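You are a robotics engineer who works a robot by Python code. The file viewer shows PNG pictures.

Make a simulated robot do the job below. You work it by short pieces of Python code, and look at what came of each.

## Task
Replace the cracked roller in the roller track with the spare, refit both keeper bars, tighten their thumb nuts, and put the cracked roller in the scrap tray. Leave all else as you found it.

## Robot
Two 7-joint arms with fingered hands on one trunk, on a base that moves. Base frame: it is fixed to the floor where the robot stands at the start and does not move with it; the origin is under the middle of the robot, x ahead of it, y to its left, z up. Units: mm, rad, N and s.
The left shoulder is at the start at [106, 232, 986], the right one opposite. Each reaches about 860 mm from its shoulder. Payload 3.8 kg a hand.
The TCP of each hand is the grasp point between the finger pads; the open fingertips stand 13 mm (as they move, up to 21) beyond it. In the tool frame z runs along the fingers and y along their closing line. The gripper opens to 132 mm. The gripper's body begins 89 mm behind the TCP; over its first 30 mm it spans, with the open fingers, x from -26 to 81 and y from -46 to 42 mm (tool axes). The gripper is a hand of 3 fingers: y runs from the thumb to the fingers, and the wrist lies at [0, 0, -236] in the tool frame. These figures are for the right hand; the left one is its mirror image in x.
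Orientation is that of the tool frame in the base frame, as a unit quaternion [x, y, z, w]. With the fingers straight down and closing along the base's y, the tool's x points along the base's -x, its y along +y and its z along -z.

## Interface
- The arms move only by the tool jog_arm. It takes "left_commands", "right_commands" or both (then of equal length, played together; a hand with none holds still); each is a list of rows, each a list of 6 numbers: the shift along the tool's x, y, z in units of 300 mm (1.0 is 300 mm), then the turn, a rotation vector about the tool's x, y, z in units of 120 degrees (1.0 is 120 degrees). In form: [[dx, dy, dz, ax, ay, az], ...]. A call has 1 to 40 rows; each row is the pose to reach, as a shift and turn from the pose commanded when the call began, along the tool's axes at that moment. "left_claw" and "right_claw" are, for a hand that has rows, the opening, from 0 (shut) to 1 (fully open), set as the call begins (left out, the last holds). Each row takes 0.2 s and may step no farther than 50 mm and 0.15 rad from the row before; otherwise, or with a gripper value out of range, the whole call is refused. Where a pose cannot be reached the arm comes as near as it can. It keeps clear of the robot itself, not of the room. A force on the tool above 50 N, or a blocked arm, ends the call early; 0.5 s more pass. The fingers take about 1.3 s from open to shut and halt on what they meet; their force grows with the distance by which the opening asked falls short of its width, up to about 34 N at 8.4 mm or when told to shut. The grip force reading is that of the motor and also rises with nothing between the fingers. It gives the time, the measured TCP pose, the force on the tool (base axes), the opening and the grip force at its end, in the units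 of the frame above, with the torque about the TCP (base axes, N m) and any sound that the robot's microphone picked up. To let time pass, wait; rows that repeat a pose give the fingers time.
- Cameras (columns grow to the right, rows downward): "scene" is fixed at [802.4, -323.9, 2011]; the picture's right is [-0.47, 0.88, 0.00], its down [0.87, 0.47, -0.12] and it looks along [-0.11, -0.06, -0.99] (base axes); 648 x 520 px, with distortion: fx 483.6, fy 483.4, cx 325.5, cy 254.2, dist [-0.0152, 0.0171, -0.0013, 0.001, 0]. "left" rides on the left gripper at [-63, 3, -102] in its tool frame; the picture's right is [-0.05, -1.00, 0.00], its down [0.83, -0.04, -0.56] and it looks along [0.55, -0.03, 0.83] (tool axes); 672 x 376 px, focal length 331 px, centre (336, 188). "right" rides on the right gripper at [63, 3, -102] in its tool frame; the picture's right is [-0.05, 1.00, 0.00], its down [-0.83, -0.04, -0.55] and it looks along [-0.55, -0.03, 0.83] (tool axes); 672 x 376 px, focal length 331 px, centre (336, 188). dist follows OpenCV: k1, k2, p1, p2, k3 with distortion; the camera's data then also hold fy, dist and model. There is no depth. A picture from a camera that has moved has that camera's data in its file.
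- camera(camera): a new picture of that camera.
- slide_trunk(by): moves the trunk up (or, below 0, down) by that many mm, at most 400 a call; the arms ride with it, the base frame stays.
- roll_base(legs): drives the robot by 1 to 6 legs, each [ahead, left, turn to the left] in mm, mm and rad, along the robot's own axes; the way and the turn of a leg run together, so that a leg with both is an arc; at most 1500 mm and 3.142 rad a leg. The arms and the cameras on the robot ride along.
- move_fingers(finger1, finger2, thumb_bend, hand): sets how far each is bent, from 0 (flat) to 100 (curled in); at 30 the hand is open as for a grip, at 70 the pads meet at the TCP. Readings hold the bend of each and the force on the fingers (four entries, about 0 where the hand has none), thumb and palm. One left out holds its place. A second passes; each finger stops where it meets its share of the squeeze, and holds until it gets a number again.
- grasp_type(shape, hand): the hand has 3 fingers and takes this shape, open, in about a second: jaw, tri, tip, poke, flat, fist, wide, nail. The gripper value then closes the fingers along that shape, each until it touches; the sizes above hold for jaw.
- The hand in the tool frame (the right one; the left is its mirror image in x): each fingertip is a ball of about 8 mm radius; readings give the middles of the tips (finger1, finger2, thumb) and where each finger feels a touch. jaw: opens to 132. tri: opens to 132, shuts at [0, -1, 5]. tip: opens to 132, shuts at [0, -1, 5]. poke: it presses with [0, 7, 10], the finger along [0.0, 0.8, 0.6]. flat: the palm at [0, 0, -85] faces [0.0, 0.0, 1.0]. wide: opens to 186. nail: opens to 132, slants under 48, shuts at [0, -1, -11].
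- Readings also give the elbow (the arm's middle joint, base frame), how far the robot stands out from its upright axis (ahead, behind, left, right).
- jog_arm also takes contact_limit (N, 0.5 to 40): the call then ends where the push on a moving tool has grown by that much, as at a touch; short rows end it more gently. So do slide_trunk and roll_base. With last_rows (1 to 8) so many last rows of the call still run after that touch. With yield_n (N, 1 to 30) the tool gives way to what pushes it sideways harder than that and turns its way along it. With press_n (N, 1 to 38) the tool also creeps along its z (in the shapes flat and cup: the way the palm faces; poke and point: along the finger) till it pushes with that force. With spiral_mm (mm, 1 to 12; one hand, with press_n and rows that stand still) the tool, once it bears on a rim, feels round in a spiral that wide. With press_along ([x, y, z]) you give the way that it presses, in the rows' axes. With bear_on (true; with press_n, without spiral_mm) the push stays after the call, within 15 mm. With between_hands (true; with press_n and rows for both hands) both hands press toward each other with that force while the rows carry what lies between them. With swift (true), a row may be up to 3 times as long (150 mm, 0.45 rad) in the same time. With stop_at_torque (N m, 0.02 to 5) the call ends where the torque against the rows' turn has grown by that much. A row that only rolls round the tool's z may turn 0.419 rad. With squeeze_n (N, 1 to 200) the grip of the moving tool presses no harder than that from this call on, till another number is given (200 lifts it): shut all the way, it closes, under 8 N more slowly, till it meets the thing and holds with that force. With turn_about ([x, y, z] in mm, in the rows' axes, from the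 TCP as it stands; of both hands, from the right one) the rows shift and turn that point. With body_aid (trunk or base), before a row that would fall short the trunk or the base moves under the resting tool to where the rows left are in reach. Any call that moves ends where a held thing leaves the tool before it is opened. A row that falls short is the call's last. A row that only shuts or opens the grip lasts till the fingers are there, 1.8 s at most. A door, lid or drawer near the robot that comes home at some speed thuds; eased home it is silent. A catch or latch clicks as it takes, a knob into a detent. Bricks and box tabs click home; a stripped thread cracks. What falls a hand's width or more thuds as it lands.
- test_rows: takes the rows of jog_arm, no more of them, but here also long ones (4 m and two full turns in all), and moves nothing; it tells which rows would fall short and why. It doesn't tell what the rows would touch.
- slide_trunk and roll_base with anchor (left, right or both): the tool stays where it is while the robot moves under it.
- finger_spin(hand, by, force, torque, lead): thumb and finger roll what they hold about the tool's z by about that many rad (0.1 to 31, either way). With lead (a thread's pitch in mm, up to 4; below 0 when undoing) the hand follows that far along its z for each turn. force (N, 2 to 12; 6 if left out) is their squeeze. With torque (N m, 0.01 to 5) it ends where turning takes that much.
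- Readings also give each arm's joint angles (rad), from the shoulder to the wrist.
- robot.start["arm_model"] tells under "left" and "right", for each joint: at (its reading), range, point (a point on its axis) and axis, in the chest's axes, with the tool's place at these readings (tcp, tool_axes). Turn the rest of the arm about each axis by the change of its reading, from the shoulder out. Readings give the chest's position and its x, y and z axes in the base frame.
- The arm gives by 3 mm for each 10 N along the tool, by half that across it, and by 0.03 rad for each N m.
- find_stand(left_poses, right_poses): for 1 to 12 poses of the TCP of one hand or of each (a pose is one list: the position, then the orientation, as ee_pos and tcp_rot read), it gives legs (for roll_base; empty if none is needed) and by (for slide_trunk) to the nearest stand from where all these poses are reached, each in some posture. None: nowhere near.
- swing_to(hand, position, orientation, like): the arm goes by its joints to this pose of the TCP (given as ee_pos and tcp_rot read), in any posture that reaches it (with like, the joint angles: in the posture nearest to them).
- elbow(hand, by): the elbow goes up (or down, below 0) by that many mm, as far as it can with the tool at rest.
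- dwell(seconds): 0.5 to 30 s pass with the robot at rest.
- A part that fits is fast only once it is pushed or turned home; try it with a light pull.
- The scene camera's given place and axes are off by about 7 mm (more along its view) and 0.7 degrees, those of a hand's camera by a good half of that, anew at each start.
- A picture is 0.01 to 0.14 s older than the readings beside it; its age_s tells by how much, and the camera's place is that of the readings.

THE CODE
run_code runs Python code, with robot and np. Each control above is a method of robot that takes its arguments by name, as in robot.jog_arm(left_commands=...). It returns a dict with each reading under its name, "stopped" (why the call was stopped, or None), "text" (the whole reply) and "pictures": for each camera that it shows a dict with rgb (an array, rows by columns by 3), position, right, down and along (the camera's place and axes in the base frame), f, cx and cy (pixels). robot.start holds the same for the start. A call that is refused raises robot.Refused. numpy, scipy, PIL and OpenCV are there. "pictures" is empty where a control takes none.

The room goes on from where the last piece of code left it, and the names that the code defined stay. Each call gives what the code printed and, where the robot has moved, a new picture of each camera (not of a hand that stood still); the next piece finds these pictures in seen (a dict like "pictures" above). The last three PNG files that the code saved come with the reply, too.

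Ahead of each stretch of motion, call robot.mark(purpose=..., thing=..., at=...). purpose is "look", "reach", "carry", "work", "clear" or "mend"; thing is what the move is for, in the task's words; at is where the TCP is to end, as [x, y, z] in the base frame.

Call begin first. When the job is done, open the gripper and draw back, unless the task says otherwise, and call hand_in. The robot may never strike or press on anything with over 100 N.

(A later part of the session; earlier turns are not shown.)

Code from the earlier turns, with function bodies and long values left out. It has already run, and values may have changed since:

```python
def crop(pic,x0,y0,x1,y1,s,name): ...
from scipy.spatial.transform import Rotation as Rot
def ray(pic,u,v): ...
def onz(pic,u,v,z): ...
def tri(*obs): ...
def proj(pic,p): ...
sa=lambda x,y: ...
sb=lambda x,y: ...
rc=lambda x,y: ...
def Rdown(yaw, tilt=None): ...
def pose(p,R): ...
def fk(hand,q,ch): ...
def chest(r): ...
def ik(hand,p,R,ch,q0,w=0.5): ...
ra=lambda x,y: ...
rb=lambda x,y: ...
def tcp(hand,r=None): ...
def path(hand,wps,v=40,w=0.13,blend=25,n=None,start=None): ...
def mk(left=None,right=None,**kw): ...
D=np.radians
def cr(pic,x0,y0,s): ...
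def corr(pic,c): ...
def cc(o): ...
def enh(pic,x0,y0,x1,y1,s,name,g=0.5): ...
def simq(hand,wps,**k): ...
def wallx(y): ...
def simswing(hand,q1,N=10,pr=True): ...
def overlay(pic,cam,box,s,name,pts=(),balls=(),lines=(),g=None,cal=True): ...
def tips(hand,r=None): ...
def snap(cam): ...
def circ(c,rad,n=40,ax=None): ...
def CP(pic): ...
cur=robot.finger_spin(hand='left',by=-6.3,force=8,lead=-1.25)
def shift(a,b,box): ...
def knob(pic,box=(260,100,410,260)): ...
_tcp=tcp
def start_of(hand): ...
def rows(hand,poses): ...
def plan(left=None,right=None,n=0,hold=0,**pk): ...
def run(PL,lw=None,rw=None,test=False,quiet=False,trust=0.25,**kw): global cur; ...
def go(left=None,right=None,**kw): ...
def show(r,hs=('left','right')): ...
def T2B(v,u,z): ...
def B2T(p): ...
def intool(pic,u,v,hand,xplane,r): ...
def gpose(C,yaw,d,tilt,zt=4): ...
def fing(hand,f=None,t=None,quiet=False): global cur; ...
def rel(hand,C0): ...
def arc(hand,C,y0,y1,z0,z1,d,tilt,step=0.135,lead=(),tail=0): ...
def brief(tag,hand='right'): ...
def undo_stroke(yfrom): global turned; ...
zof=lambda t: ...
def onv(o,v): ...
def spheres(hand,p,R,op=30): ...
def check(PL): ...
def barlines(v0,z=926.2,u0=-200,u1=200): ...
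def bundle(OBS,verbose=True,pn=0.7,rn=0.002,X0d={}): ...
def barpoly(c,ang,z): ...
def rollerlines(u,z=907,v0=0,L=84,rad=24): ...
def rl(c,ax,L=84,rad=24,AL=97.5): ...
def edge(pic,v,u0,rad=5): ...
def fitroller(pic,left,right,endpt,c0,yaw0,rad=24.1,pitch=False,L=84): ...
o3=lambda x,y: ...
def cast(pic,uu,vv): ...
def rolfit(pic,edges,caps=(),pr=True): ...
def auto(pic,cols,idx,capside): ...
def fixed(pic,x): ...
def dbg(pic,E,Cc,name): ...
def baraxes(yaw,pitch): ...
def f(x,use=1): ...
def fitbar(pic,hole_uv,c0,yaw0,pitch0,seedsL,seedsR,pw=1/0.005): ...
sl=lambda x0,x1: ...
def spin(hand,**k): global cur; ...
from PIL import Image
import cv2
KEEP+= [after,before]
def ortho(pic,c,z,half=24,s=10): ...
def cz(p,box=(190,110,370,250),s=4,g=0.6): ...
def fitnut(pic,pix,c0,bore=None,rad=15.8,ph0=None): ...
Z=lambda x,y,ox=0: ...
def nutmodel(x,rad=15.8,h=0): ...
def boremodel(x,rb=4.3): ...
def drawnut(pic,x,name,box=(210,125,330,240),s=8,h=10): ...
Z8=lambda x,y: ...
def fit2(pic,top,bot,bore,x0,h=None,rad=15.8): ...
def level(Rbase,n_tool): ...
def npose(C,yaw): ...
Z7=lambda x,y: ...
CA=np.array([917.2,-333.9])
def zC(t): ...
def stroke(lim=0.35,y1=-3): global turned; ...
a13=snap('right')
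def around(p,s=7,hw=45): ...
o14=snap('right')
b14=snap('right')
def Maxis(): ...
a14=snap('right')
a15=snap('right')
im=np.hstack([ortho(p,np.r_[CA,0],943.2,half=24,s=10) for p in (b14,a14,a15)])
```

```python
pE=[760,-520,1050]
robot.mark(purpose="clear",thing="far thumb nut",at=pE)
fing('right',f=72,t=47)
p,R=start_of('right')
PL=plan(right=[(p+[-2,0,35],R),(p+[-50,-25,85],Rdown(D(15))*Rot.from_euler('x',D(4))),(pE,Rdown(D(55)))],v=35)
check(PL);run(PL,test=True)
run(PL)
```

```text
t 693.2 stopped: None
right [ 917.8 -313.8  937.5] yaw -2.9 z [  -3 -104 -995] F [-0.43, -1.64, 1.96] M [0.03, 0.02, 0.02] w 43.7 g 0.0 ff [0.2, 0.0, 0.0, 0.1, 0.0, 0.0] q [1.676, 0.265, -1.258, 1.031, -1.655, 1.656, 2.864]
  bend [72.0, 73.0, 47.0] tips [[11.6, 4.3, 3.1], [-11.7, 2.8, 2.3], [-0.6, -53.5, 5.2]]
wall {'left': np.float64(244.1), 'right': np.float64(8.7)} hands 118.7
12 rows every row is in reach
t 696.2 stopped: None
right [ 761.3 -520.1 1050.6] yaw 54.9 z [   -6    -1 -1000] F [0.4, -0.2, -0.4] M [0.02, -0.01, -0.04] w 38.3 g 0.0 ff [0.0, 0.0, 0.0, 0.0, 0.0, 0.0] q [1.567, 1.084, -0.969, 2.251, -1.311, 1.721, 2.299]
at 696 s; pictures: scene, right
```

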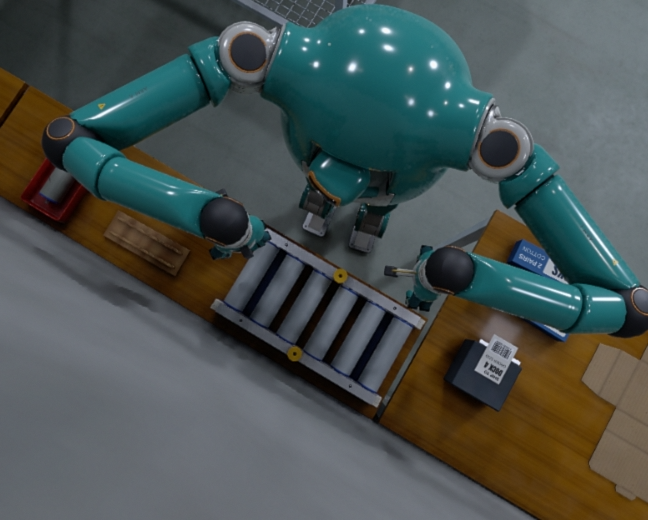

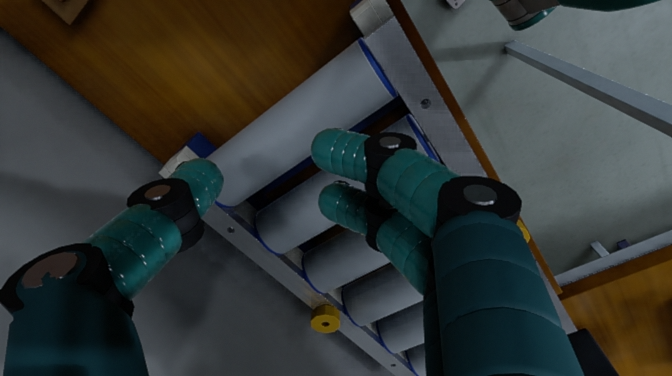

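```python
S0=robot.start['pictures']['scene']['rgb']
S1=np.mean([snap('scene')['rgb'] for _ in range(5)],0).astype(np.uint8)
Image.fromarray(np.hstack([S0,S1])).save('a.png')
z=lambda a:cv2.resize(a[205:425,195:440],None,fx=3,fy=3,interpolation=cv2.INTER_CUBIC)
Image.fromarray(np.hstack([z(S0),z(S1)])).save('b.png')
rr=np.mean([snap('right')['rgb'] for _ in range(5)],0).astype(np.uint8)
Image.fromarray((np.clip((cv2.resize(rr,None,fx=2,fy=2,interpolation=cv2.INTER_CUBIC)/255.)**0.65,0,1)*255).astype(np.uint8)).save('c.png')
print(cur['text'])
```

```text
clock: 696.2
left_ee_pos: [661.3, -188.1, 1037.5]
left_tcp_rot: [0.574, 0.819, 0.002, 0.002]
left_ft_force: [-0.1, -0.4, 0.0]
left_moment: [-0.02, 0.0, -0.03]
left_width: 44.4
left_gripper_force: 0.1
left_shape: tip
left_bend: [57.0, 56.0, 57.0]
left_finger forces: [0.0, 0.0, 0.0, 0.1, 0.0, 0.1]
left_fingertips: [[-11.5, 29.8, 5.1], [12.3, 29.7, 4.9], [-0.8, -31.4, 4.7]]
left_joint angles: [1.398, 1.323, -0.817, 2.484, -1.26, 1.696, -1.431]
left_elbow: [574.8, 94.6, 1227.9]
right_ee_pos: [761.3, -520.1, 1050.6]
right_tcp_rot: [-0.461, 0.887, 0.001, -0.003]
right_ft_force: [0.4, -0.2, -0.4]
right_moment: [0.02, -0.01, -0.04]
right_width: 38.3
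right_gripper_force: 0.0
right_shape: fingers
right_bend: [72.0, 72.0, 47.0]
right_finger forces: [0.0, 0.0, 0.0, 0.0, 0.0, 0.0]
right_fingertips: [[11.6, 4.3, 3.1], [-11.6, 4.9, 2.7], [0.4, -47.7, 3.3]]
right_joint angles: [1.567, 1.084, -0.969, 2.251, -1.311, 1.721, 2.299]
right_elbow: [764.9, -816.6, 1235.3]
right joints allow a turn about the tool's z of: [0.698, -5.236]
trunk travel left (down, up): [-477.0, 5.0]
robot x, y, heading: [422.8, -425.9, 0.146]
stands out: [383.0, 280.0, 560.0, 500.0]
chest position: [410.6, -430.1, 1180.7]
chest axes: [[0.9788, 0.1433, -0.1466], [-0.1449, 0.9895, 0.0], [0.1451, 0.0213, 0.9892]]
at 696 s; pictures: a.png, b.png, c.png
```

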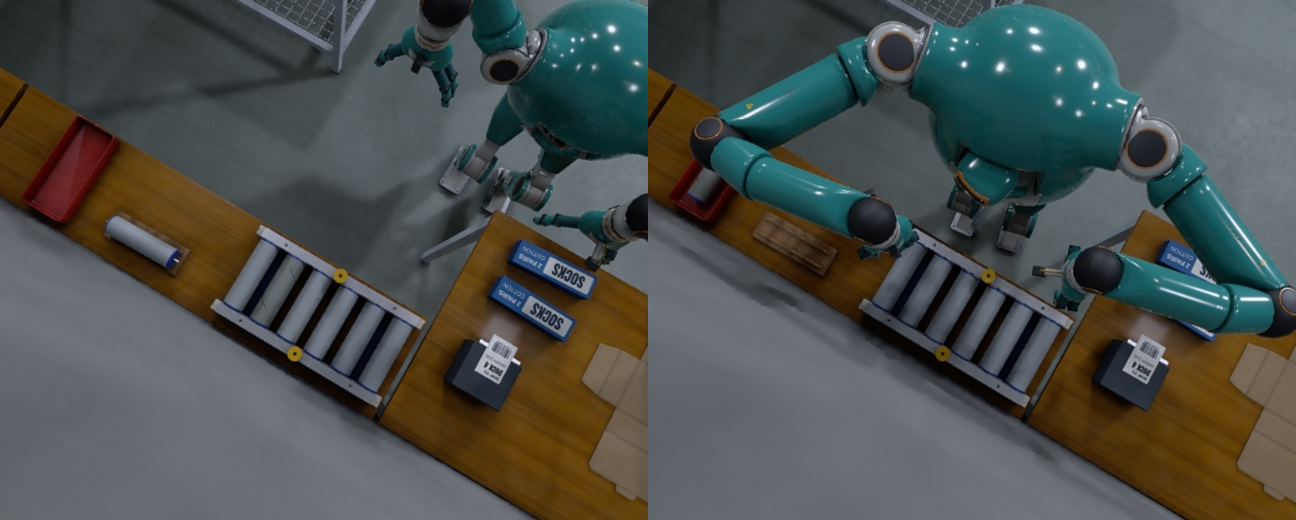

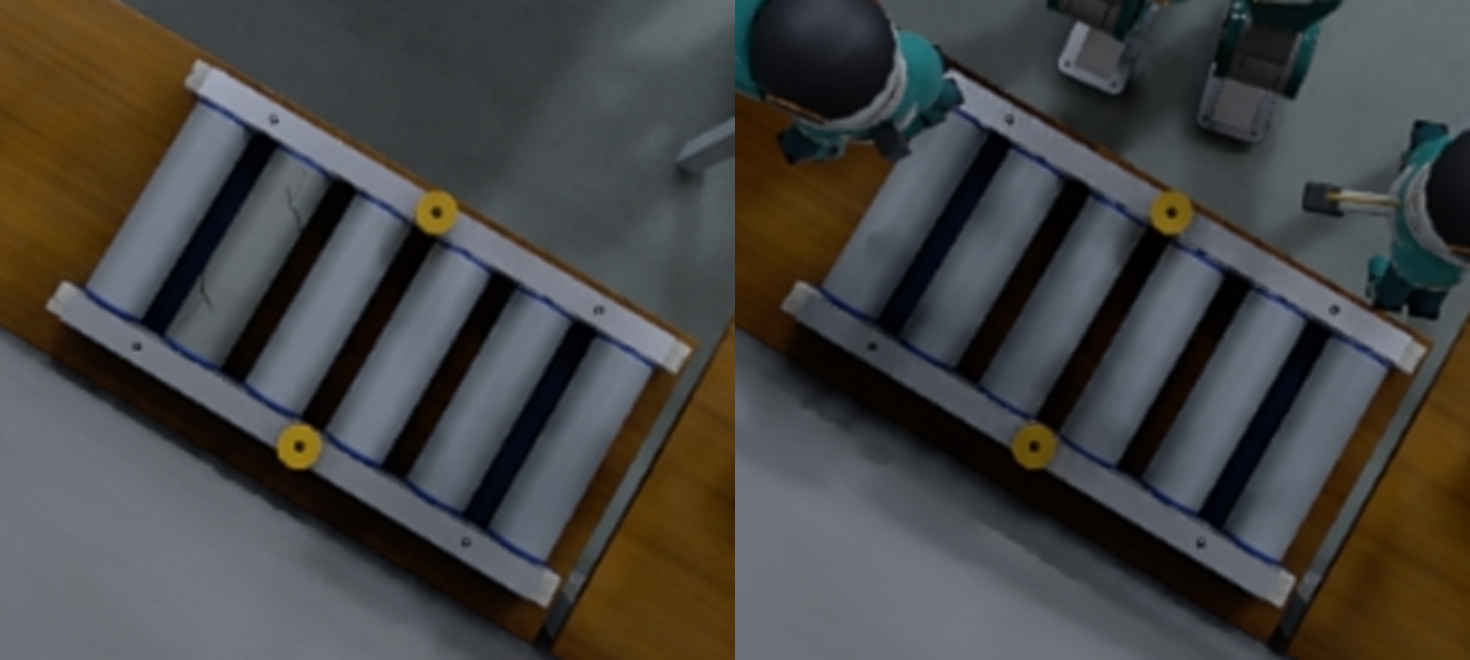

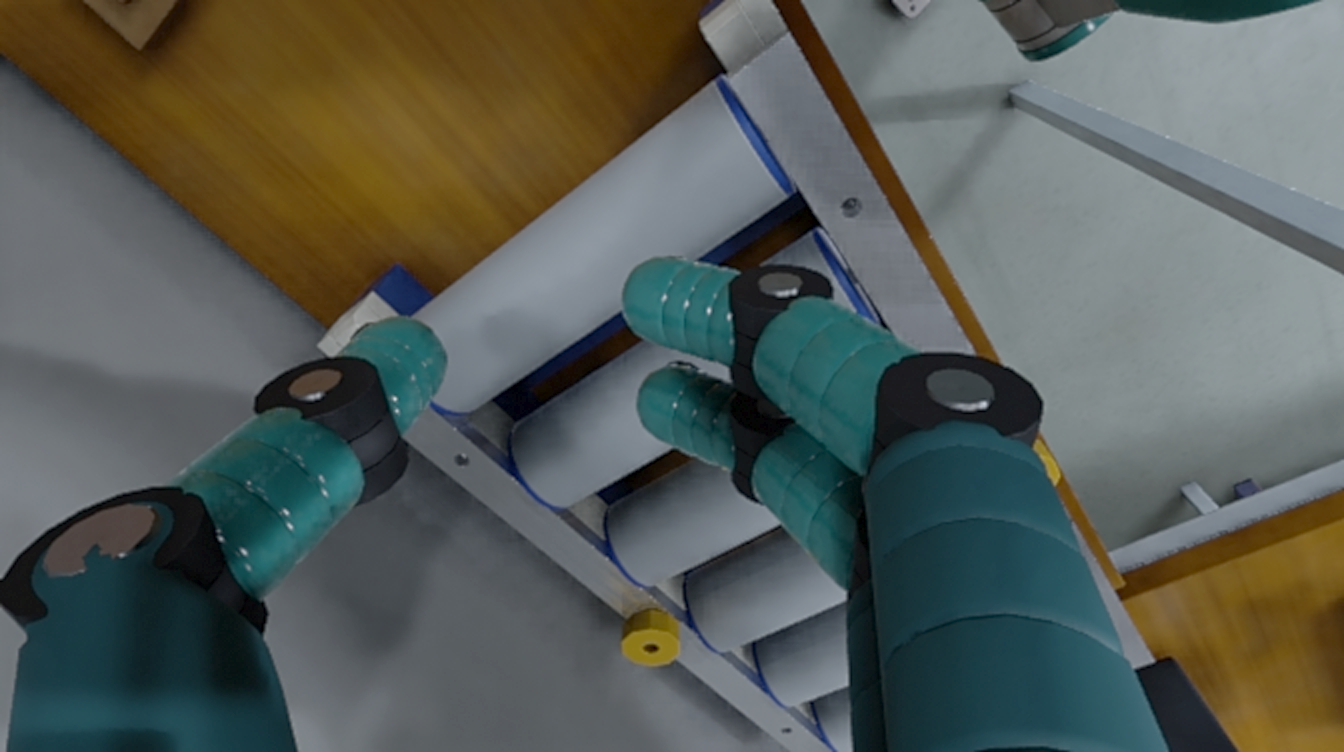

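Request:
hand_in()

```text
Handed in.
```

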